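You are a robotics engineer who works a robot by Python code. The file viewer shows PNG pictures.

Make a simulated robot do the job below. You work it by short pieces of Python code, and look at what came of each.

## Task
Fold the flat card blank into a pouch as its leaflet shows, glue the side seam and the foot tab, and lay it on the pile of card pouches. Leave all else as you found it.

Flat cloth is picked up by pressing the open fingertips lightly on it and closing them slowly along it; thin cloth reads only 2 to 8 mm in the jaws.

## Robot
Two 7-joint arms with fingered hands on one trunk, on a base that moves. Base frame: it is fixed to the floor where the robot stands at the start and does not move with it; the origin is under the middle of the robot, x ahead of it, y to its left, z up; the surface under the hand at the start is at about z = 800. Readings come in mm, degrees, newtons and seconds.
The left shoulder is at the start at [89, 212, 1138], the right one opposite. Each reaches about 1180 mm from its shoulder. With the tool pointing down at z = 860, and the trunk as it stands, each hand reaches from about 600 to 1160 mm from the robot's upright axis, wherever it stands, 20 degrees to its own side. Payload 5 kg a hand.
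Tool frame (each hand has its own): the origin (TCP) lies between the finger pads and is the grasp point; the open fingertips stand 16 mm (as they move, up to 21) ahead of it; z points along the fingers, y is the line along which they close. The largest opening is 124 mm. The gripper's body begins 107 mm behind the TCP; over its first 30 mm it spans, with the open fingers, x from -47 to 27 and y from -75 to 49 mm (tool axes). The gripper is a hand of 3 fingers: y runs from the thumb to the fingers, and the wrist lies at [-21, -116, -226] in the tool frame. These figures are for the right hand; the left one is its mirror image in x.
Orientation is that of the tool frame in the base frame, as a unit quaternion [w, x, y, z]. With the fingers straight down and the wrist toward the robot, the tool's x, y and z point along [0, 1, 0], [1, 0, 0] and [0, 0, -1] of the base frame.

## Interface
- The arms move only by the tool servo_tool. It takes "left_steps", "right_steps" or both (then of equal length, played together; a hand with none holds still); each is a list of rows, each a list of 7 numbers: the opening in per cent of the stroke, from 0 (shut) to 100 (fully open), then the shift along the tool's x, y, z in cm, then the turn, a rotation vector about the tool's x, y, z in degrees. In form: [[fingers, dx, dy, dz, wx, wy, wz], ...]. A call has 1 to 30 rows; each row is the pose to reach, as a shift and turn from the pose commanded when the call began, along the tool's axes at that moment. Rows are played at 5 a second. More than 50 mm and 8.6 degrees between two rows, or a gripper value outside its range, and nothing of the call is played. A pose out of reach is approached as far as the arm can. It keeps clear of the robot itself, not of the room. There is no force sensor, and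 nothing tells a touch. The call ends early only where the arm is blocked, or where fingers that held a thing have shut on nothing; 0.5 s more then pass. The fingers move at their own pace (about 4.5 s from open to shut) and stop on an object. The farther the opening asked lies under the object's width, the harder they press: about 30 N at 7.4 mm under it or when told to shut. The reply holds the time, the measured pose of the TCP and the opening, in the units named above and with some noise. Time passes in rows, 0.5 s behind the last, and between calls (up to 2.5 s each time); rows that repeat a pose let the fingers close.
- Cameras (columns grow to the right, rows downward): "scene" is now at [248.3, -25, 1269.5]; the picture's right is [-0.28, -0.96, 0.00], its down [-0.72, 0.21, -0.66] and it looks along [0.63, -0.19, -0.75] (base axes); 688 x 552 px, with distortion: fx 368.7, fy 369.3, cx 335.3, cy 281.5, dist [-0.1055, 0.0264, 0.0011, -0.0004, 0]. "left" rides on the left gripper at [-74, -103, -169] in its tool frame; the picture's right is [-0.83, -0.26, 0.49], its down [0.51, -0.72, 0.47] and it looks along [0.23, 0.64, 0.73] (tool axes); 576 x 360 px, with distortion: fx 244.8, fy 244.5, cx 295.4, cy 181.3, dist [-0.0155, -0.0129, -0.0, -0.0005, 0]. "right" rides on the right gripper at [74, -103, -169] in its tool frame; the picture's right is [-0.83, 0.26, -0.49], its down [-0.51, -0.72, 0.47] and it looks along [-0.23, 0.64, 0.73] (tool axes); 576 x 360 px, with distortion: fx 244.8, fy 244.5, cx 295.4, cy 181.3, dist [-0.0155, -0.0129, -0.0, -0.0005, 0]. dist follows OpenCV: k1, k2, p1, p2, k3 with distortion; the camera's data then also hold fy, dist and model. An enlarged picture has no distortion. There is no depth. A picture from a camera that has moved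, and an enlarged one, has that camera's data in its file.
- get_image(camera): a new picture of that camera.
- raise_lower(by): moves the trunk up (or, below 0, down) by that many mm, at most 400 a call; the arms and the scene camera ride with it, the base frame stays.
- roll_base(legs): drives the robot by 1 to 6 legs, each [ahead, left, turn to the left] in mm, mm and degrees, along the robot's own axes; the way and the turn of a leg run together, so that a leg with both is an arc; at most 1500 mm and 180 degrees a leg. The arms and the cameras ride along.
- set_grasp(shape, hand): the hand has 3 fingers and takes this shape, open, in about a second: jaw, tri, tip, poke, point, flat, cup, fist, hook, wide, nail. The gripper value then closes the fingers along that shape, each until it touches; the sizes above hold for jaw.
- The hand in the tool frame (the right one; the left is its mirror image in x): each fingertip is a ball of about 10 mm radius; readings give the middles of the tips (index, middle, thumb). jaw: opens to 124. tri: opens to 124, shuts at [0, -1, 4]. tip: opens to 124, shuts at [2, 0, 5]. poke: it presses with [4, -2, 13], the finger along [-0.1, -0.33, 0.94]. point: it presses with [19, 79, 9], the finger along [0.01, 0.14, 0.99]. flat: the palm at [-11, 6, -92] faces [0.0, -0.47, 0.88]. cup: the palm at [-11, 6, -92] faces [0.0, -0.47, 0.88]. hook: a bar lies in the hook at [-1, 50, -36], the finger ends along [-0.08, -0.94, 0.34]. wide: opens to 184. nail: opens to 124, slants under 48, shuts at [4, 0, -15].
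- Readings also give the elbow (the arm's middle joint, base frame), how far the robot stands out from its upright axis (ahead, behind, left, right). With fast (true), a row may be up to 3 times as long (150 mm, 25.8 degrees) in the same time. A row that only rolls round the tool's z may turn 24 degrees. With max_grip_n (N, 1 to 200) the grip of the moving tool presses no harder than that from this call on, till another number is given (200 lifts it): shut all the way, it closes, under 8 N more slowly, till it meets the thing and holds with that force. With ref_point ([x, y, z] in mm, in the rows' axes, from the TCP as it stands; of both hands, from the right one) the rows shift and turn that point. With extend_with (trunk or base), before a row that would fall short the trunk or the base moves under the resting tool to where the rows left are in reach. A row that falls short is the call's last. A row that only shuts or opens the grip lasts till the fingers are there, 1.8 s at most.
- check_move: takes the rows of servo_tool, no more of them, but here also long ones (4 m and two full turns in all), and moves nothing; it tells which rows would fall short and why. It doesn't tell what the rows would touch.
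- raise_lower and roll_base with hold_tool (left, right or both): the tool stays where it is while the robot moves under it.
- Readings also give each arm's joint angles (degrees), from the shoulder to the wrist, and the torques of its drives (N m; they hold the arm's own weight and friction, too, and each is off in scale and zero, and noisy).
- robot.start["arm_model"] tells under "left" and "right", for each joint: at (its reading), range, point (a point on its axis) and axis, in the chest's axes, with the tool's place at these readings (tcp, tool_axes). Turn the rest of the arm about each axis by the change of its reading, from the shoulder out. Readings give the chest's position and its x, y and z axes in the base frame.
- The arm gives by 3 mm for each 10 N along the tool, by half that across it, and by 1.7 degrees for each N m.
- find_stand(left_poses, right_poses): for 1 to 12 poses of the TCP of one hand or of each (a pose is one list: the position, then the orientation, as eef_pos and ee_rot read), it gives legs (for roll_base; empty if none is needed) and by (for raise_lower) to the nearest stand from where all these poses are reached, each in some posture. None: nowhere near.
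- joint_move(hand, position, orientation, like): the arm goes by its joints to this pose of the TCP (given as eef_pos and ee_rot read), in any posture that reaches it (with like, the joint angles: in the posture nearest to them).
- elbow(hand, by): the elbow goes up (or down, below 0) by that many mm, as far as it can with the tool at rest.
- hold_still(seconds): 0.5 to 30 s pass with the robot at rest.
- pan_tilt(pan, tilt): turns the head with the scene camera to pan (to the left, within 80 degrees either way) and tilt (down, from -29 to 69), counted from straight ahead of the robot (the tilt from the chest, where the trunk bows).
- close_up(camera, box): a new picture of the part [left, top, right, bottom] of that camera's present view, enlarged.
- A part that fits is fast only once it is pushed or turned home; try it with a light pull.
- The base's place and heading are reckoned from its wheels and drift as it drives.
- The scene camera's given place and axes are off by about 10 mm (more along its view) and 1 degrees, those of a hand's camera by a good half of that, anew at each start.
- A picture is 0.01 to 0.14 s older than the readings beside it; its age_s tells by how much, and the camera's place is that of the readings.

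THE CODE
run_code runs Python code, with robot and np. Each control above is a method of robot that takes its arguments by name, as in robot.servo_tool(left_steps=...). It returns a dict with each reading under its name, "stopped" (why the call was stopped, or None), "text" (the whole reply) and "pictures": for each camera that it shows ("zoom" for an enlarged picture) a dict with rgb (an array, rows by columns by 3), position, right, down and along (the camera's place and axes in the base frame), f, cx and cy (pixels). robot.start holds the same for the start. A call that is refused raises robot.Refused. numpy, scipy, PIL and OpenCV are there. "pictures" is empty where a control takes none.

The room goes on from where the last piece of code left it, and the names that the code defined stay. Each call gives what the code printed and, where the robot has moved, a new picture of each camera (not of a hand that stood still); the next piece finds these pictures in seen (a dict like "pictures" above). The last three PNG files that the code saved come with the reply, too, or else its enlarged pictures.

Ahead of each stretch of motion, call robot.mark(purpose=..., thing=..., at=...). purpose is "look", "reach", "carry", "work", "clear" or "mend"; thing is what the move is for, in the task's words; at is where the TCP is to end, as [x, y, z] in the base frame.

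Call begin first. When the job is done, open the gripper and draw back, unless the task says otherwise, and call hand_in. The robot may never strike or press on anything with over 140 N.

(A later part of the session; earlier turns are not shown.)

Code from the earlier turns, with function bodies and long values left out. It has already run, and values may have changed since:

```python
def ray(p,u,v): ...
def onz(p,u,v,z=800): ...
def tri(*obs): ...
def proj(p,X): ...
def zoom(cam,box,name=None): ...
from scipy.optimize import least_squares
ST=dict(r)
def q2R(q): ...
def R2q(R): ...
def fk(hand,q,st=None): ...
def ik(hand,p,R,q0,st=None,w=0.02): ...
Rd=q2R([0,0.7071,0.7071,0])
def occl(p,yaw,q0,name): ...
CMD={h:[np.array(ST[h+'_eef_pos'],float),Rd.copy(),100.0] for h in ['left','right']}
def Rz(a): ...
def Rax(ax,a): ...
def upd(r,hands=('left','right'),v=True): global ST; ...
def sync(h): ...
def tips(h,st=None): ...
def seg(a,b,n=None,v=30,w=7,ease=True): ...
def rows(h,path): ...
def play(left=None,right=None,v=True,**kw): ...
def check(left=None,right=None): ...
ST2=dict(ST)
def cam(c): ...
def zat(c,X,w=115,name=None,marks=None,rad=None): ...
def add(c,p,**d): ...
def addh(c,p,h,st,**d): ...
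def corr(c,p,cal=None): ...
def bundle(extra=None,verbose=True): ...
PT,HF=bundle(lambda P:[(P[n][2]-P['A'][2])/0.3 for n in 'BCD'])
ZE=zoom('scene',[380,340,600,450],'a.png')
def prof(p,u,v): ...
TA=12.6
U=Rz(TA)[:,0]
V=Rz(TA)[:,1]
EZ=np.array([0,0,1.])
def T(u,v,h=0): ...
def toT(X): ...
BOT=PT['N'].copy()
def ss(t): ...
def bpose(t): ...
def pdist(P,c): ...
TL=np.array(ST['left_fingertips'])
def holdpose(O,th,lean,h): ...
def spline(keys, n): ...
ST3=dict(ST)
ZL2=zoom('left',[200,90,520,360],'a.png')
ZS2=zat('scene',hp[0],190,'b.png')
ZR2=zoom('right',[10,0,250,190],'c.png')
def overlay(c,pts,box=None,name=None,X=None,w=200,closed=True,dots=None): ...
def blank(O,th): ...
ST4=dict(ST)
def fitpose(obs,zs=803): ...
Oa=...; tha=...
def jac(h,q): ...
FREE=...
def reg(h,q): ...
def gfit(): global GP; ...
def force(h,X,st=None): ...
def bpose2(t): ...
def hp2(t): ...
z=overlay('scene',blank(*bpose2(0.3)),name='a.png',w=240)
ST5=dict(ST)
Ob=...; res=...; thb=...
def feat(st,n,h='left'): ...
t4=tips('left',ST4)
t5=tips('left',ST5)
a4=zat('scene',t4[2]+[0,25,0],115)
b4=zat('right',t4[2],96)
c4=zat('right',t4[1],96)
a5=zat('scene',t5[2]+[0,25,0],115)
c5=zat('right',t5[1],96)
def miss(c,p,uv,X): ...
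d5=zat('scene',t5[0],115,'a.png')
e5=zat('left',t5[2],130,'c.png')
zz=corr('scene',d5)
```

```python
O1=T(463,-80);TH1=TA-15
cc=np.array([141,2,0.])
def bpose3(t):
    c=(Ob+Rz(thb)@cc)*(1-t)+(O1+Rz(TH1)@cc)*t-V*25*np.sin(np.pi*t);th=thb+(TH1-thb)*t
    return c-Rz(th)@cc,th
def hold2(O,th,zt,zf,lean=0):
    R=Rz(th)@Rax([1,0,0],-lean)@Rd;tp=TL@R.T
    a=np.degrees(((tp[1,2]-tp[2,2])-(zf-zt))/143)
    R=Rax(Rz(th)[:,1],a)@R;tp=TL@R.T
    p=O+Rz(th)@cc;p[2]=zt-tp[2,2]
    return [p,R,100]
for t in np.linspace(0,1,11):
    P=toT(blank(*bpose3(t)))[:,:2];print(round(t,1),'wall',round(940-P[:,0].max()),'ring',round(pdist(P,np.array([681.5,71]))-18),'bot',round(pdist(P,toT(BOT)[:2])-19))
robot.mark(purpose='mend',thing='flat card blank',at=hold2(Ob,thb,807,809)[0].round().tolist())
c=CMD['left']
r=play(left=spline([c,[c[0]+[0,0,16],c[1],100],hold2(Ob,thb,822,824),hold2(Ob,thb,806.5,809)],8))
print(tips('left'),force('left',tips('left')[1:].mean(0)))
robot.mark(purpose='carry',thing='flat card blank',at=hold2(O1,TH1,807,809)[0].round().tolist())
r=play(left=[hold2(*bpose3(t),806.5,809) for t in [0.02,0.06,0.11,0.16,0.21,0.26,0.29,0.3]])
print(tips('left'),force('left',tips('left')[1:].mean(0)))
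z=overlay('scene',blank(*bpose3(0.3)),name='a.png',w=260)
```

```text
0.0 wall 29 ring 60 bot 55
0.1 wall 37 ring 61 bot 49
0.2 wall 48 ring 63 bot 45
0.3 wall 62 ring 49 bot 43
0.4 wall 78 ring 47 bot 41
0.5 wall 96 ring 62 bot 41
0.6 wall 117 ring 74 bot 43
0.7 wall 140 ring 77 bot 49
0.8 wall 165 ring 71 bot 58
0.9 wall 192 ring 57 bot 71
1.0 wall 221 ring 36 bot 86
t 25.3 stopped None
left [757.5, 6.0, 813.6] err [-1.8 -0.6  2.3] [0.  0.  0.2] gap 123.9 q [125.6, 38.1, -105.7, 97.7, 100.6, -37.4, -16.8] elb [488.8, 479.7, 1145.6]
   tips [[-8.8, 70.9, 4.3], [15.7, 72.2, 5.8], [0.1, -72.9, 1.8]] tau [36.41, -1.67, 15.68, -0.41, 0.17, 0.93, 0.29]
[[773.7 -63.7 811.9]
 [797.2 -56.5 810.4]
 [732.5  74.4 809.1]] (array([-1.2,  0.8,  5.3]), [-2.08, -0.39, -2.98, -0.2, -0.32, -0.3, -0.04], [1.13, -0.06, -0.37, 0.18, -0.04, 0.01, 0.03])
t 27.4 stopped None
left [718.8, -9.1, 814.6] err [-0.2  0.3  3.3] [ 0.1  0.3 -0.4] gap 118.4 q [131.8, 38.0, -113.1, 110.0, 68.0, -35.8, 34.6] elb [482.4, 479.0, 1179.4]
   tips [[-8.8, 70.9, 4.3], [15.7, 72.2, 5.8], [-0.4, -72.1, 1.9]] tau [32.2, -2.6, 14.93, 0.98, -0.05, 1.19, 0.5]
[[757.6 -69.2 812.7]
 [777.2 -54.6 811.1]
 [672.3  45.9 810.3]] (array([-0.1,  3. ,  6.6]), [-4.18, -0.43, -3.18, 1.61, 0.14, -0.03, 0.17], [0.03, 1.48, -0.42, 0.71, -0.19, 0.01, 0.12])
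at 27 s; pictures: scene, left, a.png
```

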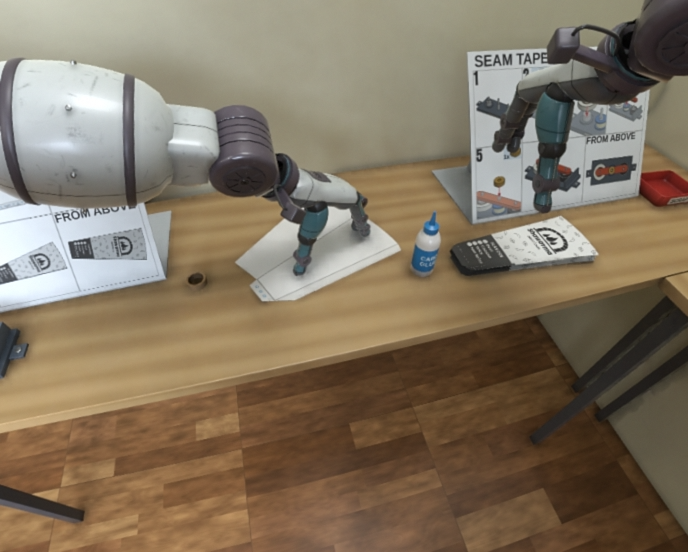

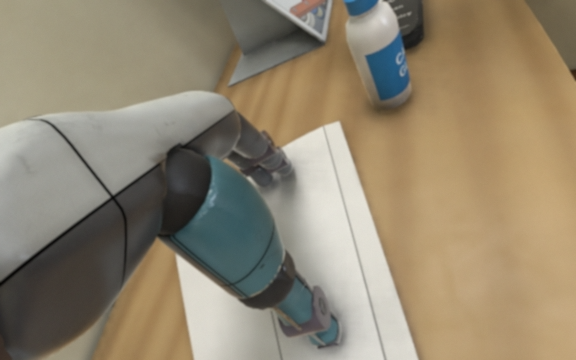

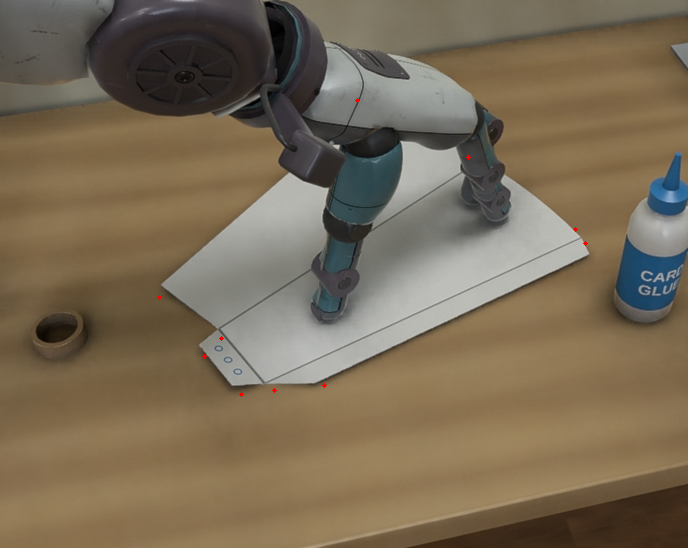

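```python
r=play(left=[hold2(*bpose3(t),806.8,808.7) for t in [0.32,0.36,0.41,0.47,0.53,0.59,0.65,0.71,0.76,0.79,0.8]])
print(tips('left'),force('left',tips('left')[1:].mean(0)))
z=overlay('scene',blank(*bpose3(0.8)),name='a.png',w=260)
zr=overlay('right',blank(*bpose3(0.8)),name='b.png',w=300)
```

```text
t 30.0 stopped None
left [643.5, 2.5, 814.8] err [0.2 0.3 3.5] [ 0.1  0.6 -0.2] gap 112.5 q [126.3, 38.4, -107.0, 126.2, 43.3, -68.4, 84.5] elb [485.0, 480.6, 1146.6]
   tips [[-8.8, 70.9, 4.3], [14.9, 71.7, 5.7], [-1.1, -65.5, 3.2]] tau [27.32, -2.07, 12.21, 3.56, -0.08, 0.27, 0.4]
[[709.3 -25.6 812. ]
 [716.6  -3.1 810.6]
 [580.3  19.6 810.2]] (array([2.3, 0. , 6.8]), [-5.82, -0.78, -4.85, 2.36, 1.04, -0.08, 0.07], [-1.24, -0.22, -0.94, 1.29, -0.21, -0.08, 0.12])
at 31 s; pictures: scene, left, a.png, b.png
```

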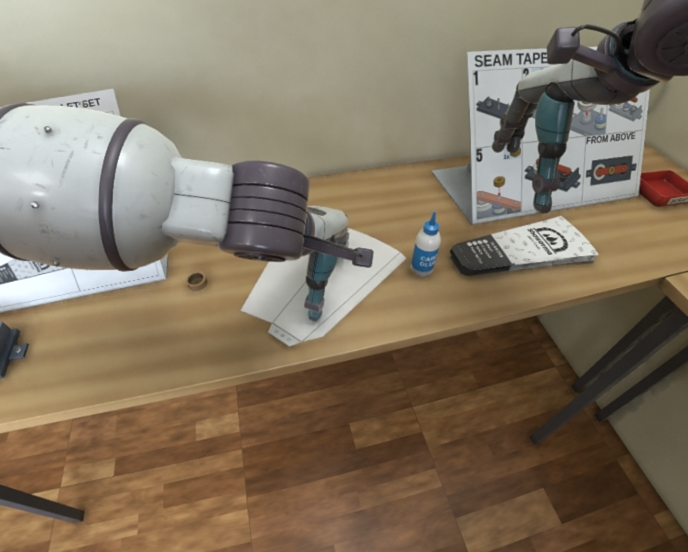

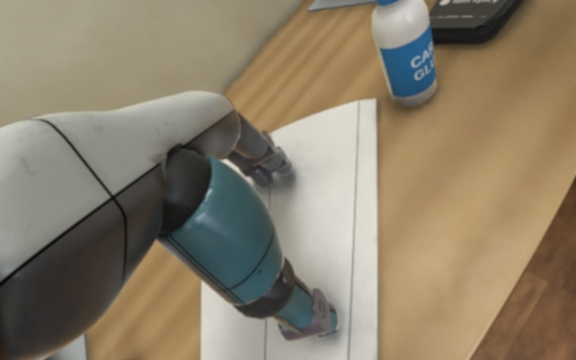

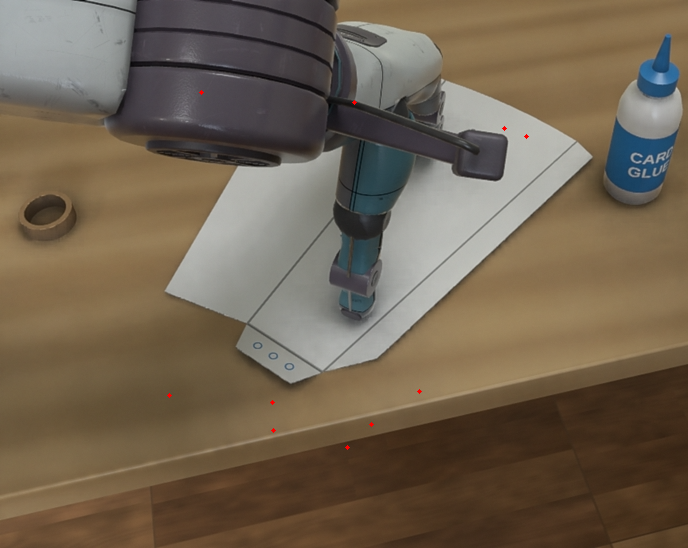

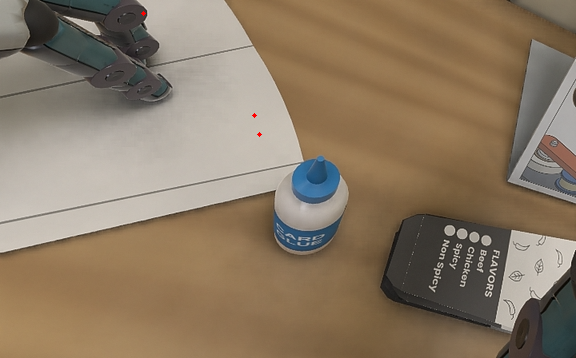

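```python
ST6=dict(ST)
Oc,thc,res=fitpose([(z,'A',(247,323)),(z,'B',(323,371)),(z,'E',(165,291)),(z,'D',(577,142)),(z,'T1',(236,347)),(z,'T2',(290,383)),(zr,'C',(252,46))]);print(Oc,thc,res,bpose3(0.8))
print(toT(Oc),thc-TA);print((tips('left')-Oc)@Rz(thc));print(toT(blank(Oc,thc)))
for zz in [803,805,807]: print((onz(z,378,358,zz)-Oc)@Rz(thc),(onz(z,592,158,zz)-Oc)@Rz(thc))
```

```text
[550.2  61.7 802.5] -37.1281108015135 [ 0.3  0.7 -0.   0.9 -0.6 -1.8 -0.2 -0.3 -0.5  0.3  0.6  0.6  0.8 -0.6] (array([507.1,  39. , 802.5]), np.float64(-15.921255042445516))
[550.4 -59.8   0. ] -49.7281108015135
[[179.5  26.4   9.5]
 [171.8  48.8   8.1]
 [ 49.4 -15.4   7.7]]
[[ 572.1  -41.3    0.6]
 [ 606.7    3.5    4.3]
 [ 816.8 -124.1    7.7]
 [ 750.5 -210.9    0.5]
 [ 666.3 -281.7    0.6]
 [ 647.9 -285.8    4.8]
 [ 528.5 -109.8    4.8]
 [ 528.7  -78.4    0.8]
 [ 523.3  -59.5    4.8]
 [ 554.8  -32.8    4.5]]
[ 25.5 -48.2   0.5] [236.4 -71.1   0.5]
[ 24.5 -49.1   2.5] [234.5 -71.8   2.5]
[ 23.5 -49.9   4.5] [232.6 -72.5   4.5]
at 31 s; pictures: none, as the robot has not moved
```

```python
add('scene',ZS2,A=(47,238),B=(28,301),D=(473,353),E=(45,176),G=(62,321),H=(459,368),T1=(12,240),N=(633,274))
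add('right',ZR2,A=(176,112),B=(108,131),D=(351,329),F=(465,200),G=(107,156),H=(330,333),T1=(147,96),T2=(95,110))
add('left',ZL2,D=(242,66),H=(261,59))
addh('scene',ZS2,'left',ST3,tj=(191,221),ij=(436,248));addh('right',ZR2,'left',ST3,ij=(363,261))
addh('scene',a4,'left',ST4,tj=(396,177));addh('right',b4,'left',ST4,tj=(202,137));addh('right',c4,'left',ST4,ij=(196,216))
addh('right',c5,'left',ST5,ij=(263,250));addh('scene',d5,'left',ST5,ij=(310,195))
zq=zat('scene',tips('right').mean(0),115,'a.png')
PT,HF=bundle(lambda P:[(P[n][2]-800.8)/0.4 for n in 'ABCD'])
```

```text
rms 0.7035588220294057 max 2.614703644711713
scene [7.72, 6.91, 2.97, -1.06, 0.49, 1.42]
left [-4.79, 4.05, 7.27, -0.1, 0.29, 0.04]
right [3.76, 0.6, 0.85, -0.13, 0.22, -0.47]
A [872.5 116.9 800.8]
B [815.6 122.4 800.9]
C [ 874.5 -130.5  800.7]
D [ 764.5 -118.9  800.8]
E [929.2 123.1 804.5]
F [ 983.9 -118.   807.6]
G [792.7 100.7 805. ]
H [ 749.  -108.7  804.6]
N [ 673.3 -161.1  924.1]
T1 [866.5 135.4 804.8]
T2 [825.5 139.6 804.8]
{'ij': array([ 19.9,  65.1, -14.1]), 'it': array([ 8.9, 70.5,  3.3]), 'mt': array([-16.8,  73.1,   5.4]), 'tj': array([ 14. , -66.6, -23.7])}
at 33 s; pictures: a.png
```

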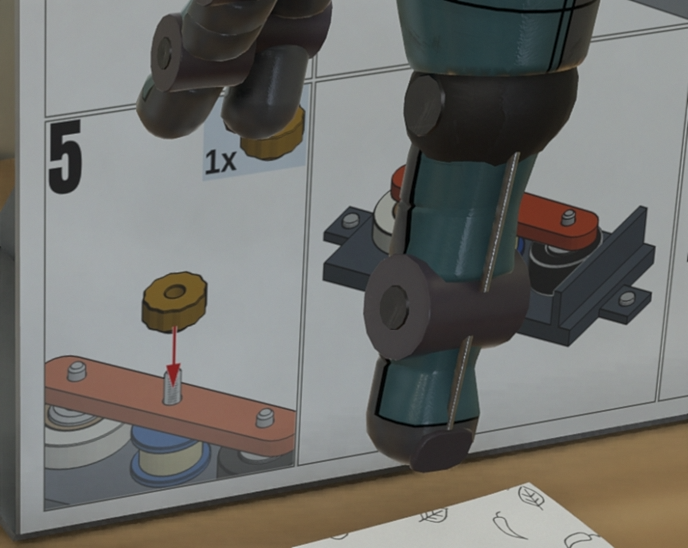

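```python
addh('scene',zq,'right',ST,tj=(394,307),ij=(164,52),it=(172,104),mt=(259,104))
PT,HF=bundle(lambda P:[(P[n][2]-800.8)/0.4 for n in 'ABCD'])
ZT=800.2
O0=(PT['A']+PT['B'])/2;O0[2]=ZT;d=(PT['C']+PT['D'])/2-O0;TH0=np.degrees(np.arctan2(d[1],d[0]))
BL={n:Rz(-TH0)@(PT[n]-O0) for n in PT if n!='N'};print(TH0,BL)
BOT=PT['N'].copy();print('bottle',toT(BOT))
def fitpose(obs,B=None):
    B=B or BL
    def f(x):
        O=np.array([x[0],x[1],ZT]);return np.concatenate([proj(p,O+Rz(x[2])@B[n])-uv for p,n,uv in obs])
    s=least_squares(f,[550,0,-20]);return np.array([s.x[0],s.x[1],ZT]),s.x[2],s.fun
z=corr('scene',z['raw']);zr=corr('right',zr['raw'])
Oc,thc,res=fitpose([(z,'A',(247,323)),(z,'B',(323,371)),(z,'E',(165,291)),(z,'D',(577,142)),(z,'T1',(236,347)),(z,'T2',(290,383)),(zr,'C',(252,46))]);print(Oc,thc,res)
print(toT(Oc),thc-TA);print((tips('left')-Oc)@Rz(thc))
ze=corr('scene',ZE);print(toT(onz(ze,0,246,ZT)),toT(onz(ze,687,330,ZT)),toT(onz(z,0,497,ZT)),toT(onz(z,687,345,ZT)))
print('ring',toT(onz(z,46,209,ZT+10)))
```

```text
rms 0.7093252487018099 max 2.3622593465834743
scene [7.81, 5.81, 2.71, -1.15, 0.51, 1.43]
left [-4.82, 3.92, 7.42, -0.09, 0.33, 0.06]
right [3.66, 0.5, 1.14, -0.15, 0.23, -0.48]
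A [872.5 116.6 800.7]
B [815.6 122.1 800.9]
C [ 874.4 -130.7  800.7]
D [ 764.5 -119.1  800.9]
E [929.2 122.8 804.4]
F [ 983.7 -118.3  807.6]
G [792.7 100.4 805. ]
H [ 749.  -109.   804.8]
N [ 673.2 -161.3  924.6]
T1 [866.5 135.2 804.7]
T2 [825.6 139.3 804.7]
{'ij': array([ 19.9,  65.2, -14.1]), 'it': array([ 8.8, 71.4,  4.2]), 'mt': array([-16.9,  73.9,   6.2]), 'tj': array([ 14. , -66.4, -23.4])}
-95.75853374116086 {'A': array([-0.1, 28.6,  0.5]), 'B': array([  0.1, -28.6,   0.7]), 'C': array([245.8,  55.3,   0.5]), 'D': array([245.3, -55.3,   0.7]), 'E': array([-11.9,  84.4,   4.2]), 'F': array([222.5, 162.8,   7.4]), 'G': array([ 24. , -49.1,   4.8]), 'H': array([236.7, -71.7,   4.6]), 'T1': array([-17.9,  20.8,   4.5]), 'T2': array([-18. , -20.4,   4.5])}
bottle [ 621.8 -304.2  124.4]
[552.5  61.6 800.2] -37.17538223416975 [ 0.5  0.8 -0.2  0.8 -0.4 -1.8 -0.4 -0.4 -0.3  0.4  0.4  0.7  0.8 -0.5]
[552.6 -60.4   0. ] -49.775382234169754
[[177.6  25.2  11.8]
 [169.8  47.7  10.4]
 [ 47.6 -16.6  10. ]]
[498.1 -51.2   0. ] [ 498.1 -358.4    0. ] [498.9  97.    0. ] [ 496.7 -286.4    0. ]
ring [688.2  71.2  10. ]
at 33 s; pictures: none, as the robot has not moved
```

```python
def thumbpose(xy,yaw,zt,zf,lean=0,g=100):
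    R=Rz(yaw)@Rax([1,0,0],-lean)@Rd;tp=TL@R.T
    a=np.degrees(((tp[1,2]-tp[2,2])-(zf-zt))/143)
    R=Rax(Rz(yaw)[:,1],a)@R
    return [np.r_[xy[:2],zt]-R@TL[2],R,g]
piv=tips('left')[2];piv=piv-Rz(-16)[:,0]*2
y0=thc-32
p,R,_=thumbpose(piv,y0,809.3,809.2);print(((TL@R.T+p)-Oc)@Rz(thc),np.linalg.norm((TL@R.T+p-BOT)[:,:2],axis=1))
for a in [0,12,24,35]:
    P=toT((blank(Oc,thc)-piv)@Rz(a).T+piv)[:,:2];print(a,round(pdist(P,np.array([688,71]))-18),round(pdist(P,toT(BOT)[:2])-19))
robot.mark(purpose='mend',thing='flat card blank',at=p.round().tolist())
r=play(left=spline([CMD['left'],thumbpose(piv,-18,810,822),thumbpose(piv,y0+3,810,822),thumbpose(piv,y0,809.3,809.2)],11))
print(tips('left'),force('left',tips('left')[1:].mean(0)))
z=overlay('scene',blank(Oc,thc),name='a.png',w=260)
```

```text
[[ 161.6 -100.5    9.7]
 [ 175.3  -79.7    9. ]
 [  45.7  -17.3    9.1]] [ 69.3  60.9 204.7]
0 81 14
12 74 53
24 58 87
35 37 113
t 35.4 stopped None
left [601.8, -47.7, 814.0] err [-1.7 -0.9  1.2] [ 0.1 -0.3 -0.1] gap 111.9 q [141.2, 33.7, -124.5, 120.5, 72.2, -25.6, 27.0] elb [491.3, 451.4, 1245.6]
   tips [[-8.8, 70.9, 4.3], [15.9, 71.7, 4.8], [-1.1, -67.7, 2.2]] tau [32.7, -3.42, 13.61, -1.08, -0.24, 0.71, 0.26]
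[[ 618.7 -117.2  811. ]
 [ 642.1 -109.2  810.6]
 [ 576.8   15.2  810.5]] (array([-1.1,  0.1,  5. ]), [-1.17, -0.63, -2.59, 0.01, -0.23, -0.59, -0.07], [1.07, -0.48, -0.29, 0.55, -0.14, -0.0, 0.01])
at 36 s; pictures: scene, left, a.png
```

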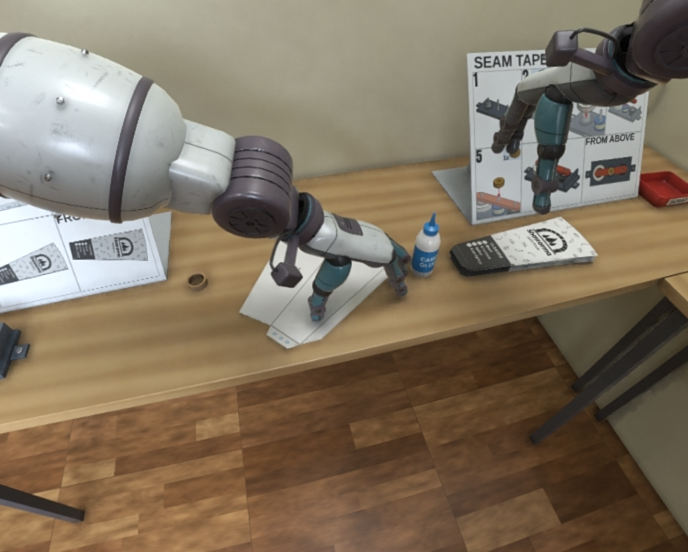

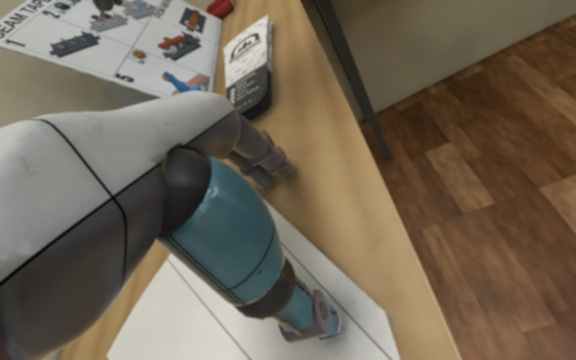

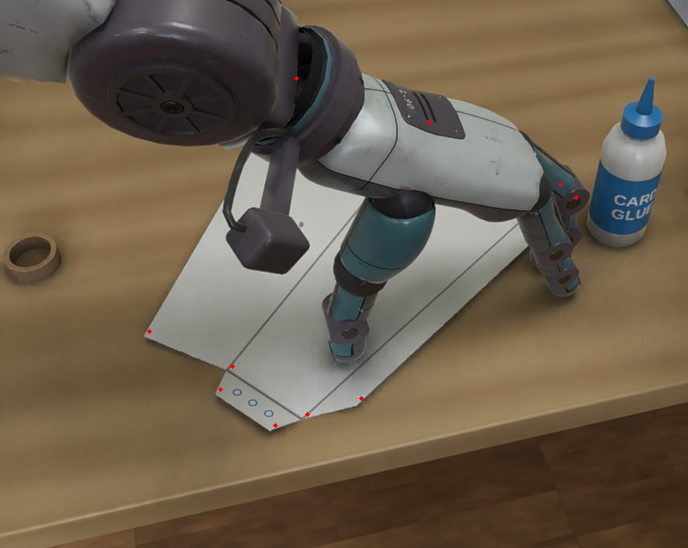

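```python
ts=np.arange(1,12)/11;ts=0.5*ts+0.5*ss(ts)
path=[thumbpose(piv-U*30*t,y0+38*t,809.3,809.2) for t in ts]
robot.mark(purpose='carry',thing='flat card blank',at=path[-1][0].round().tolist())
r=play(left=path)
print(tips('left'),force('left',tips('left')[1:].mean(0)))
z=overlay('scene',(blank(Oc,thc)-piv)@Rz(35).T+piv-U*30,name='a.png',w=260)
zr=overlay('right',(blank(Oc,thc)-piv)@Rz(35).T+piv-U*30,name='b.png',w=300)
```

```text
t 38.3 stopped None
left [608.5, -23.5, 814.7] err [-1.6  0.2  1.9] [ 0.1  0.1 -0. ] gap 115.1 q [131.9, 37.1, -113.3, 128.3, 44.6, -57.1, 77.4] elb [487.6, 470.9, 1181.2]
   tips [[-8.8, 70.9, 4.3], [15.8, 70.8, 4.7], [-1.0, -67.0, 2.8]] tau [31.27, -1.31, 14.84, 1.35, -0.55, 0.12, 0.36]
[[664.7 -67.8 811.5]
 [677.3 -46.7 811.1]
 [550.7  10.3 810.8]] (array([ 1.2, -1.7,  1.6]), [-1.35, 0.62, -1.74, 0.68, 0.39, -0.39, 0.03], [-0.14, 0.13, -0.21, 0.27, -0.05, -0.04, 0.1])
at 39 s; pictures: scene, left, a.png, b.png
```

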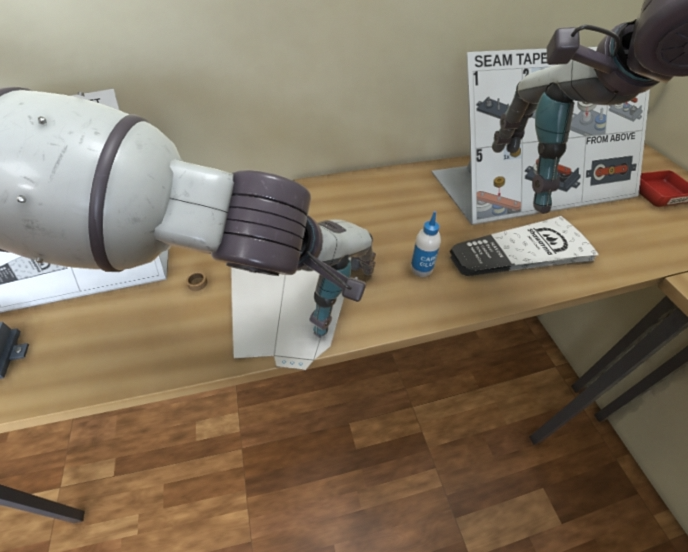

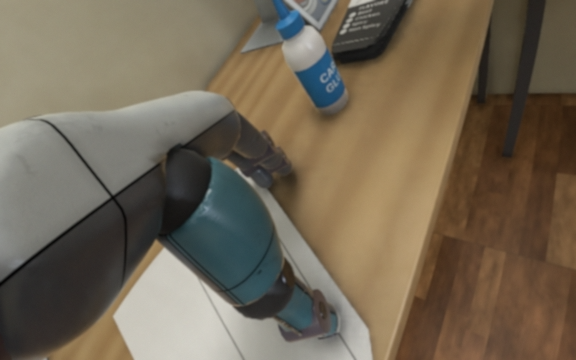

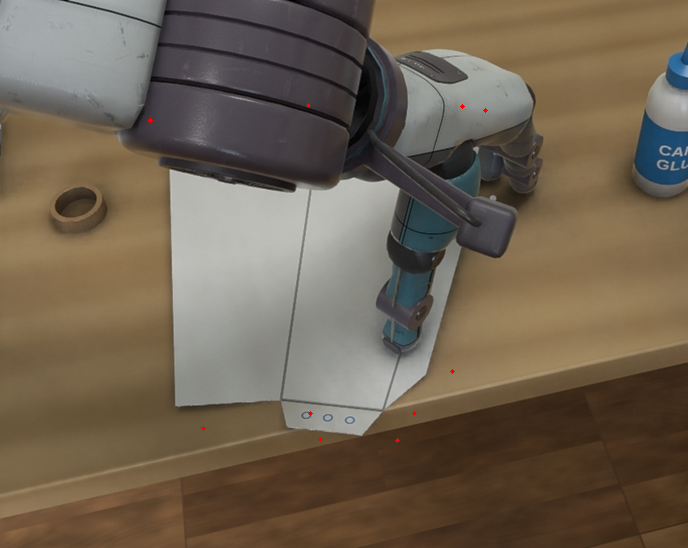

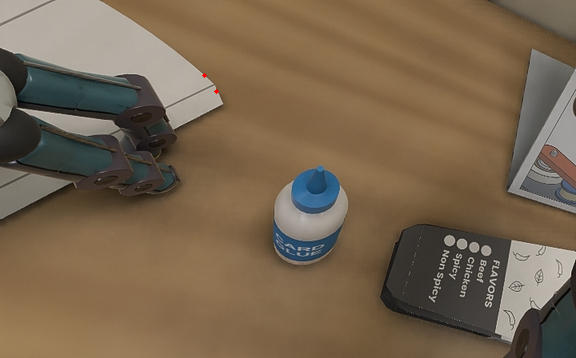

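```python
Od,thd,res=fitpose([(z,'A',(281,401)),(z,'B',(384,410)),(z,'E',(175,405)),(z,'T1',(287,427)),(z,'T2',(363,435)),(zr,'D',(215,85))]);print(Od,thd,res)
print(toT(Od),thd-TA);print((tips('left')-Od)@Rz(thd));print(toT(blank(Od,thd)))
for dd in [0,20,40]:print(pdist(toT(blank(Od-U*dd,thd))[:,:2],np.array([688,71]))-18)
```

```text
[509.2  49.1 800.2] -8.56511372607044 [ 0.6 -1.1 -0.6  0.4  1.1 -0.1 -0.   0.1 -0.6  0.4 -0.7 -0. ]
[507.7 -63.2   0. ] -21.165113726070437
[[171.1 -92.4  11.3]
 [180.5 -69.6  10.9]
 [ 46.8 -32.1  10.6]]
[[ 517.9  -36.5    0.5]
 [ 527.    19.8    4.2]
 [ 773.9    8.3    7.4]
 [ 756.8 -100.4    0.5]
 [ 716.5 -203.3    0.7]
 [ 702.6 -215.5    4.6]
 [ 512.3 -117.7    4.8]
 [ 497.5  -89.9    0.7]
 [ 483.6  -75.7    4.5]
 [ 498.4  -37.3    4.5]]
40.65574712143154
41.586539456018194
42.5173317906048
at 39 s; pictures: none, as the robot has not moved
```

```python
tp0=Od+Rz(thd)@[117,18,0];yw=thd-1
p,R,_=thumbpose(tp0,yw,809.5,809.2);print(((TL@R.T+p)-Od)@Rz(thd))
c=CMD['left']
robot.mark(purpose='reach',thing='flat card blank',at=p.round().tolist())
r=play(left=spline([c,[c[0]+[0,-2,14],c[1],100],thumbpose(tp0,yw,823,823),thumbpose(tp0,yw,809.5,809.0)],10))
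print(tips('left'))
path=seg(CMD['left'],thumbpose(tp0-U*64,yw,809.5,809.0),n=7)
robot.mark(purpose='carry',thing='flat card blank',at=path[-1][0].round().tolist())
r=play(left=path)
print(tips('left'),force('left',tips('left')[1:].mean(0)))
z=overlay('scene',blank(Od-U*56,thd),name='a.png',w=260)
zr=overlay('right',blank(Od-U*56,thd),name='b.png',w=300)
```

```text
[[259.2   6.4   9.7]
 [260.2  31.3   9. ]
 [117.   18.    9.3]]
t 41.3 stopped None
left [698.7, 35.8, 815.5] err [ 0.7 -1.5  2.7] [-0.  -0.3 -0.1] gap 118.6 q [131.1, 38.8, -112.2, 120.3, 45.7, -64.4, 87.0] elb [483.7, 486.6, 1174.8]
   tips [[-8.8, 70.9, 4.3], [15.0, 72.5, 4.5], [0.3, -72.9, 2.1]] tau [33.12, -1.3, 15.8, 0.04, -1.12, 0.28, 0.28]
[[767.2  15.2 812.7]
 [772.8  38.4 812.5]
 [626.9  48.3 811.9]]
t 43.2 stopped None
left [634.6, 22.9, 813.8] err [-1.  -0.4  1. ] [-0.  -0.3 -0.1] gap 115.7 q [130.8, 38.7, -112.5, 128.5, 42.9, -70.2, 93.6] elb [484.2, 485.1, 1172.8]
   tips [[-8.8, 70.9, 4.3], [15.3, 72.7, 5.1], [0.0, -70.5, 2.1]] tau [31.88, -2.52, 15.32, 0.54, -1.12, 0.1, 0.35]
[[703.1   2.3 811. ]
 [708.9  25.8 810.3]
 [565.2  34.7 810.2]] (array([-0.8,  0.2,  2.2]), [-0.72, -0.55, -1.13, -0.23, 0.05, -0.05, 0.03], [0.23, -0.57, -0.26, 0.19, -0.03, -0.02, 0.03])
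at 44 s; pictures: scene, left, a.png, b.png
```

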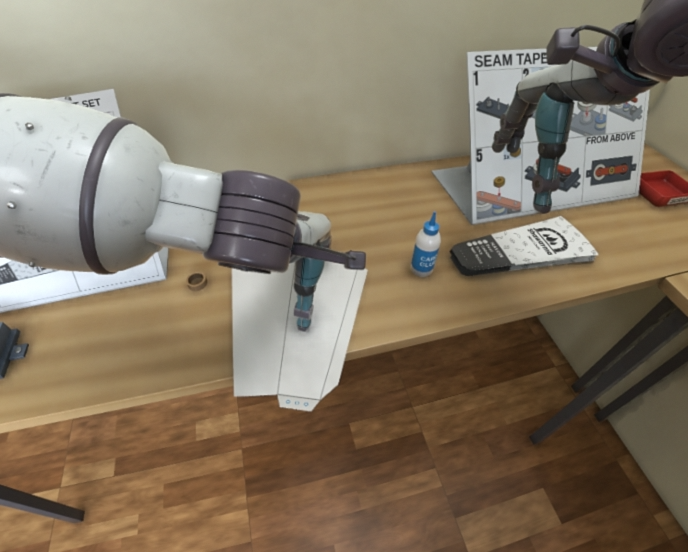

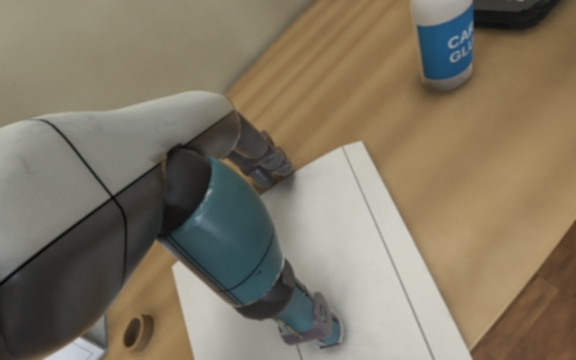

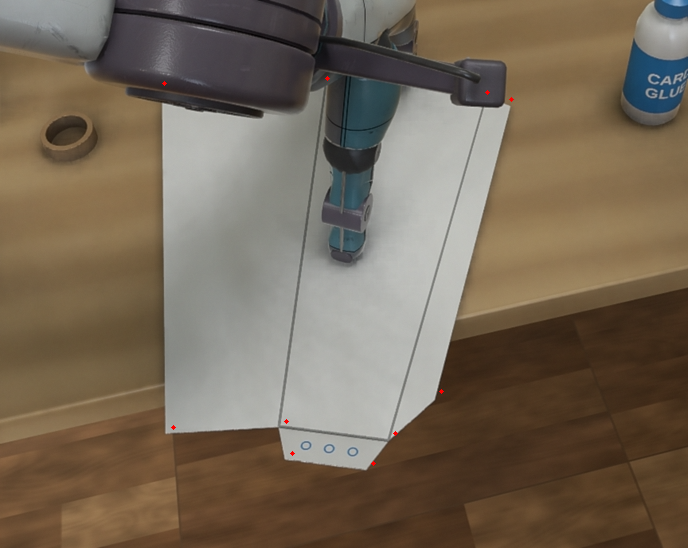

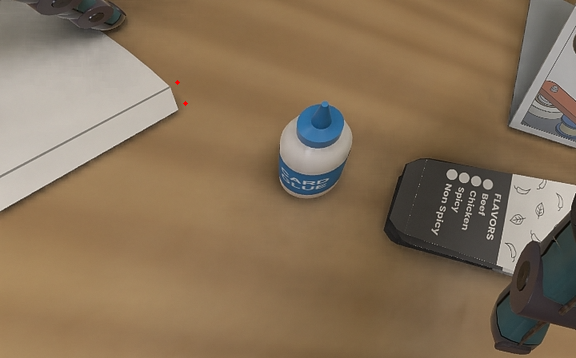

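```python
Oe,the,res=fitpose([(z,'A',(279,427)),(z,'B',(389,440)),(z,'E',(166,433)),(z,'T1',(285,459)),(z,'T2',(367,470)),(zr,'D',(170,88))]);print(Oe,the,res)
print(toT(Oe),the-TA);print((tips('left')-Oe)@Rz(the));print(toT(blank(Oe,the)))
X,e=tri((z,510,106),(zr,178,110));print((X-Oe)@Rz(the),e)
for zz in [801,803,805]: print((onz(z,435,401,zz)-Oe)@Rz(the),(onz(zr,178,110,zz)-Oe)@Rz(the))
robot.mark(purpose='reach',thing='side seam flap',at=[480,-110,815])
r=robot.set_grasp(shape='point',hand='right');upd(r)
zq=zat('scene',np.array(ST['right_eef_pos'])+[0,0,60],230,'a.png')
```

```text
[451.1  40.1 800.2] -9.224972892874062 [ 0.4  0.1 -0.1  0.6  0.3 -0.7  0.1  0.7 -0.7  0.4  0.7 -1.2]
[449.  -59.3   0. ] -21.82497289287406
[[254.8   3.1  10.8]
 [256.8  27.2  10.1]
 [113.5  13.   10. ]]
[[ 459.5  -32.7    0.5]
 [ 469.2   23.5    4.2]
 [ 716.     9.1    7.4]
 [ 697.7  -99.4    0.5]
 [ 656.1 -201.8    0.7]
 [ 642.1 -213.8    4.6]
 [ 453.  -113.8    4.8]
 [ 438.5  -85.8    0.7]
 [ 424.7  -71.5    4.5]
 [ 440.   -33.3    4.5]]
[235.9 -71.8   3.6] [0.6, 0.6]
[ 24.4 -49.1   0.8] [236.2 -71.2   0.8]
[ 23.5 -49.2   2.8] [235.8 -72.1   2.8]
[ 22.6 -49.3   4.8] [235.4 -72.9   4.8]
t 45.5 stopped None
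left [634.9, 22.8, 813.9] err [-0.7 -0.5  1.1] [-0.1 -0.2 -0.1] gap 118.9 q [130.9, 38.7, -112.5, 128.5, 43.0, -70.2, 93.5] elb [484.2, 485.1, 1172.8]
   tips [[-8.8, 70.9, 4.3], [16.0, 72.1, 3.4], [-0.5, -72.7, 2.6]] tau [32.08, -2.73, 16.03, 0.93, -1.26, 0.16, 0.29]
right [682.4, -274.7, 990.2] err [-0.2  0.   0.1] [0. 0. 0.] gap 0.0 q [0.8, 125.5, 30.8, 124.9, 73.5, -48.9, 70.4] elb [273.3, -589.4, 1370.3]
   tips [[18.8, 79.6, -0.6], [-14.0, -9.2, -67.2], [24.5, 40.9, -33.2]] tau [31.36, 25.93, 14.24, -3.65, -1.17, 0.53, 0.33]
at 46 s; pictures: scene, right, left, a.png
```

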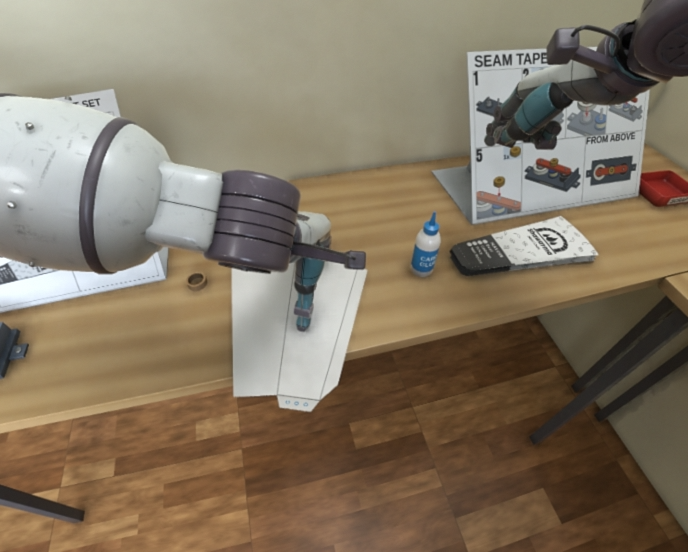

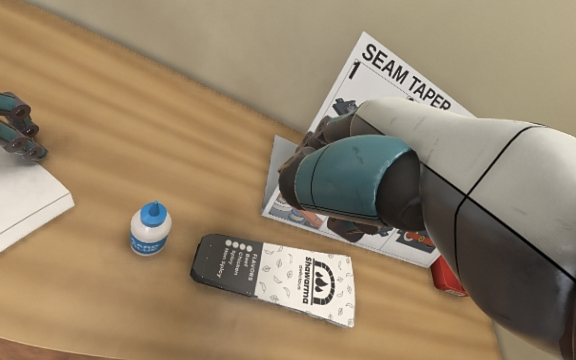

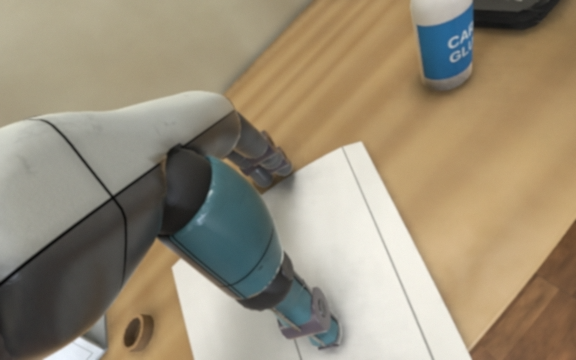

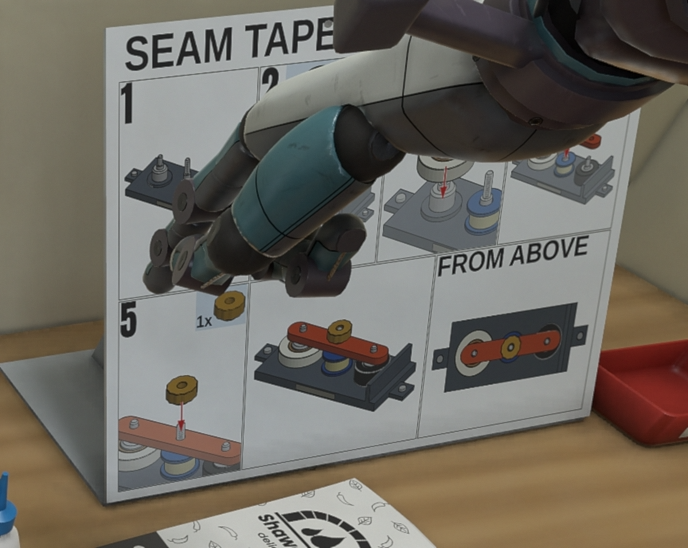

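```python
TIP={'right':np.array([18.8,79.6,-0.6]),'left':np.array([-18.8,79.6,-0.6])}
def tp(h,X,R,g=None): return [np.array(X,float)-R@TIP[h],R,CMD[h][2] if g is None else g]
def W(n,O=None,th=None):
    X=(Oe if O is None else O)+Rz(the if th is None else th)@BL[n];return X
def hinge(a,b,side,O=None,th=None):
    P=W(a,O,th);P[2]=800.5;e=W(b,O,th)-P;e[2]=0;e/=np.linalg.norm(e);n=np.cross(EZ,e)*side
    return (lambda a,b,h:P+a*e+b*n+h*EZ),e,n
FB,eB,nB=hinge('B','D',1);angB=np.degrees(np.arctan2(eB[1],eB[0]))
RF=Rax(eB,17)@Rz(angB+70)@Rd
print(angB,RF@[0.01,0.14,0.99]@np.array([eB,nB,EZ]).T)
keys=[CMD['right'],tp('right',[590,-200,965],Rax(eB,6)@Rz(angB+40)@Rd),tp('right',FB(45,-80,30),RF),tp('right',FB(45,-38,-8),RF)]
path=spline(keys,None)
q=np.array(ST['right_joint angles'])
for p,R,g in path:
    q,e=ik('right',p,R,q);pts=fk('right',q)[2];print(p+R@TIP['right'],q,round(e,1),pts[3],pts[5])
check(right=path+[tp('right',FB(80,10,10),RF)])
```

```text
-15.439598005602557 [ 0.   0.4 -0.9]
[ 744.  -252.6  990.8] [  2.5 123.1  30.  127.   73.3 -48.6  68.2] 0.0 [ 257.7 -603.  1358.5] [ 549.3 -302.2 1214.5]
[ 721.3 -247.6  990.1] [  4.6 120.   28.8 129.9  72.9 -48.3  65.6] 0.0 [ 239.3 -617.5 1345.2] [ 528.1 -309.  1212. ]
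[ 695.3 -240.9  987.9] [  6.9 116.4  27.4 132.9  72.7 -48.1  62.3] 0.0 [ 219.  -633.2 1326.9] [ 504.6 -316.1 1207.8]
[ 667.4 -232.3  984.2] [  9.4 112.2  25.8 136.1  72.6 -48.1  58.2] 0.0 [ 198.  -648.9 1302.9] [ 480.4 -323.  1201.4]
[ 639.  -222.1  978.8] [ 11.9 107.6  24.  139.   72.9 -48.3  53.3] 0.0 [ 177.7 -663.5 1273.2] [ 457.3 -329.3 1193. ]
[ 611.8 -210.7  971.9] [ 14.  102.6  22.2 141.6  73.6 -48.8  47.5] 0.0 [ 159.4 -675.8 1237.9] [ 437.1 -335.  1182.6]
[ 587.5 -198.7  964.2] [ 14.8  97.7  21.5 143.   75.5 -49.3  40.4] 2.9 [ 145.1 -684.2 1200.3] [ 424.6 -341.7 1171.3]
[ 564.  -184.2  952. ] [ 11.3  93.3  23.6 143.   78.2 -48.1  31.6] 14.2 [ 134.9 -688.7 1164. ] [ 422.  -351.5 1153. ]
[ 540.4 -166.5  932.7] [  2.9  90.7  28.1 143.   79.9 -44.6  23.7] 24.5 [ 127.4 -690.1 1141.3] [ 419.6 -357.4 1124.9]
[ 518.1 -146.7  909.2] [-10.   90.2  35.1 143.   80.2 -38.6  16.9] 31.7 [ 125.5 -690.2 1134.2] [ 415.8 -358.4 1089.9]
[ 498.8 -126.2  884.3] [-26.4  91.2  44.8 143.   78.7 -31.7  11.9] 34.2 [ 132.3 -689.6 1133.8] [ 410.1 -354.1 1052.8]
[ 483.5 -106.3  860.8] [-43.6  92.9  55.7 143.   75.  -25.8   9.3] 31.5 [ 145.8 -688.1 1130.4] [ 403.1 -345.1 1018.9]
[473. -88. 841.] [-58.   94.9  65.5 143.   69.6 -21.9   9.1] 24.6 [ 161.3 -685.8 1121.1] [ 396.6 -333.2  992.2]
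[468.9 -72.4 825.2] [-65.   97.2  69.3 143.   61.7 -20.1  13.5] 17.7 [ 178.8 -682.3 1111.6] [ 392.6 -319.5  974.1]
[471.5 -58.8 811.7] [-65.  100.1  67.  143.   49.5 -20.   25. ] 14.0 [ 202.  -677.  1106.8] [ 391.1 -303.4  961.9]
[475.6 -46.6 800.8] [-65.  102.9  65.4 143.   39.1 -20.8  35.1] 9.4 [ 223.4 -670.9 1102.6] [ 390.  -288.5  953.3]
[479.9 -36.7 792.5] [-65.  105.2  64.2 143.   31.6 -22.1  42.6] 4.7 [ 240.9 -665.2 1099.3] [ 389.2 -276.4  947.4]
right hand would fall short: row 8, 9, 10, 11, 12, 13, 14, 15, 16, 17, 18 (row 8: joint 4 at its end (1 is at the shoulder); short by 20.0 mm and 3.0 degrees; another posture of the arm reaches the last pose; with extend_with the robot looks for a place from which the rows are in reach)
right fingertips at the last pose, as now bent (base frame): [[526.0, 2.0, 810.0], [498.0, -104.0, 846.0], [498.0, -35.0, 831.0]]
at 46 s; pictures: scene
```

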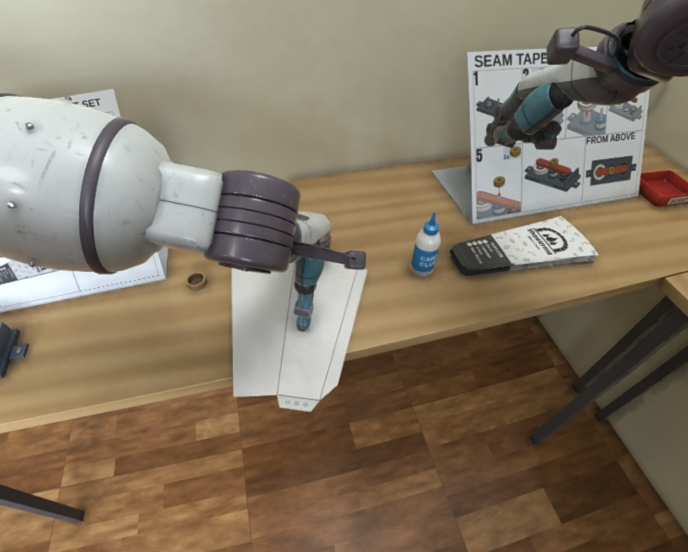

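```python
def Rb(psi,pitch,roll=0):
    # x up, z toward psi pitched down; roll about z
    zz=Rz(psi)@Rax([0,1,0],pitch)@[1,0,0];xx=Rz(psi)@Rax([0,1,0],pitch)@[0,0,1]
    return np.array([xx,np.cross(zz,xx),zz]).T@Rz(roll)
def simulate(h,keys,st,q=None,names=None):
    q=np.array(st[h+'_joint angles']) if q is None else q
    for i,(a,b) in enumerate(zip(keys[:-1],keys[1:])):
        em=0
        for p,R,g in seg(a,b,ease=False,v=50,w=15): q,e=ik(h,p,R,q,st);em=max(e,em)
        pts=fk(h,q,st)[2];print(names[i] if names else i,q,round(em,1),'elb',pts[3],'wr',pts[5])
    return q
FA,eA,nA=hinge('A','C',-1);angA=np.degrees(np.arctan2(eA[1],eA[0]))
for dx in [0,-150]:
    st=dict(ST);st['chest position']=np.array(ST['chest position'])+[dx,0,0]
    RF=Rax(eB,17)@Rz(angB+(95 if dx==0 else 80))@Rd
    B0=np.r_[BOT[:2],852]
    keys=[[CMD['right'][0]+[dx,0,0],Rd,100],tp('right',FB(45,-38,-8),RF),[B0,Rb(55,15),60],[B0+[0,0,100],Rb(45,20,90),60],[FB(230,9,85),Rb(35,20,180),60],[FB(35,9,85),Rb(35,20,180),60]]
    print(dx);simulate('right',keys,st,names=['flap','bottle','roll','glue far','glue near'])
    RL=Rax(eA,-17)@Rz(angA-80)@Rd
    simulate('left',[CMD['left'],tp('left',FA(5,-75,-8),RL),tp('left',FA(100,60,10),RL),tp('left',Oe+[-35,0,-8],Rax([0,1,0],-17)@Rz(-40)@Rd)],st,names=['E','over','tab'])
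```

```text
0
flap [-27.1 124.1  23.9 133.5  38.4   5.2  29.5] 0.0 elb [ 349.2 -599.8 1246.6] wr [ 468.7 -291.5  951.7]
bottle [-58.6 114.1  53.  131.6 146.4  54.7  16.1] 0.0 elb [ 309.6 -636.7 1108.1] wr [ 450.3 -277.8  889.7]
roll [  3.8 146.   10.1 129.3 128.4  -6.6 171. ] 38.8 elb [ 318.  -474.1 1467.9] wr [ 543.5 -280.3 1139.5]
glue far [-65.  116.5  73.8 125.2 163.   -6.6 171. ] 96.6 elb [ 329.  -624.5 1091.7] wr [ 537.3 -259.2  952.3]
glue near [-65.  114.7  65.5 143.  163.    5.2 171. ] 88.7 elb [ 313.8 -632.7 1089.1] wr [ 399.2 -219.8  952.9]
E [ 130.1   81.3 -124.5  127.   131.6  -34.5  -73.6] 0.0 elb [ 192.4  679.8 1129.4] wr [483.6 398.6 949.3]
over [ 131.4   58.3 -123.   121.4  131.8  -21.8  -59.9] 0.0 elb [ 365.7  602.7 1156.4] wr [571.4 258.8 967.2]
tab [ 10.7  28.1  -3.6 143.   44.4 -62.3 -21.8] 129.4 elb [-42.9 435.1 734.5] wr [338.  262.6 881.1]
-150
flap [-33.9 127.9  34.6 120.6  39.7   3.5  45. ] 0.0 elb [ 236.1 -577.1 1229.4] wr [ 417.  -285.4  949.3]
bottle [-61.9 122.7  64.3 112.4 152.7  42.4  17.3] 0.1 elb [ 221.8 -596.8 1095.5] wr [ 450.3 -277.8  889.7]
roll [-12.  143.6  26.5 107.9 126.  -19.9 171. ] 44.9 elb [ 243.  -482.9 1391.1] wr [ 536.2 -268.  1137.9]
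glue far [-65.  127.8  79.2 101.7 163.  -20.8 171. ] 116.5 elb [ 255.  -568.4 1083.6] wr [ 547.4 -260.9  956.3]
glue near [-65.  120.4  71.8 130.8 163.    2.9 171. ] 112.9 elb [ 205.3 -607.3 1086.6] wr [ 347.9 -210.   952.1]
E [111.2  68.5 -98.3 106.9 135.1 -44.  -73.6] 0.0 elb [ 141.5  643.4 1088.3] wr [483.6 398.7 949.2]
over [115.3  50.5 -99.4  98.2 132.1 -38.9 -62.5] 0.0 elb [ 266.2  557.9 1084.6] wr [571.4 258.8 967.2]
tab [ 79.8  63.2 -73.5 143.   20.6 -57.8  44. ] 21.7 elb [123.8 623.  975. ] wr [255.7 200.1 964.3]
at 46 s; pictures: none, as the robot has not moved
```

```python
FREE['right'].append((ST['right_joint angles'],ST['right_joint torques']))
robot.mark(purpose='reach',thing='side seam flap',at=[480,-110,815])
r=robot.roll_base(legs=[[-200,0,0]],hold_tool='left');upd(r);print(r['robot x, y, heading'],r['chest position'],r['chest axes'])
print(tips('left'))
z=overlay('scene',blank(Oe,the),name='a.png',w=220)
```

```text
t 50.7 stopped stopped in leg 1: the robot was blocked (the scanner: something stands in the base's way); the commanded pose is now the measured one
left [633.3, 25.2, 814.7] err [-2.3  1.9  1.9] [ 0.1 -0.2 -0.1] gap 118.6 q [131.0, 36.3, -111.5, 115.2, 47.9, -62.7, 84.5] elb [396.0, 469.7, 1176.7]
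   tips [[-8.8, 70.9, 4.3], [15.5, 70.8, 6.0], [-0.5, -72.7, 2.6]] tau [35.64, -1.51, 17.16, 0.02, -1.2, 0.3, 0.37]
right [586.0, -271.2, 989.9] err [-96.6   3.5  -0.2] [0.  0.  0.1] gap 0.0 q [1.0, 125.5, 30.9, 124.9, 73.7, -49.0, 70.3] elb [179.1, -589.2, 1368.2]
   tips [[19.3, 77.2, 0.1], [-13.7, -9.0, -68.8], [22.7, 36.8, -32.3]] tau [31.4, 26.52, 14.25, -3.7, -1.12, 0.56, 0.29]
[-96.2, 0.3, -0.0] [-22.5, 0.4, 1148.0] [[0.8326, 0.0013, -0.5539], [-0.0015, 1.0, 0.0], [0.5539, 0.0009, 0.8326]]
[[701.8   4.6 811.8]
 [705.8  28.6 810.1]
 [561.6  36.9 810.7]]
at 51 s; pictures: scene, right, a.png
```

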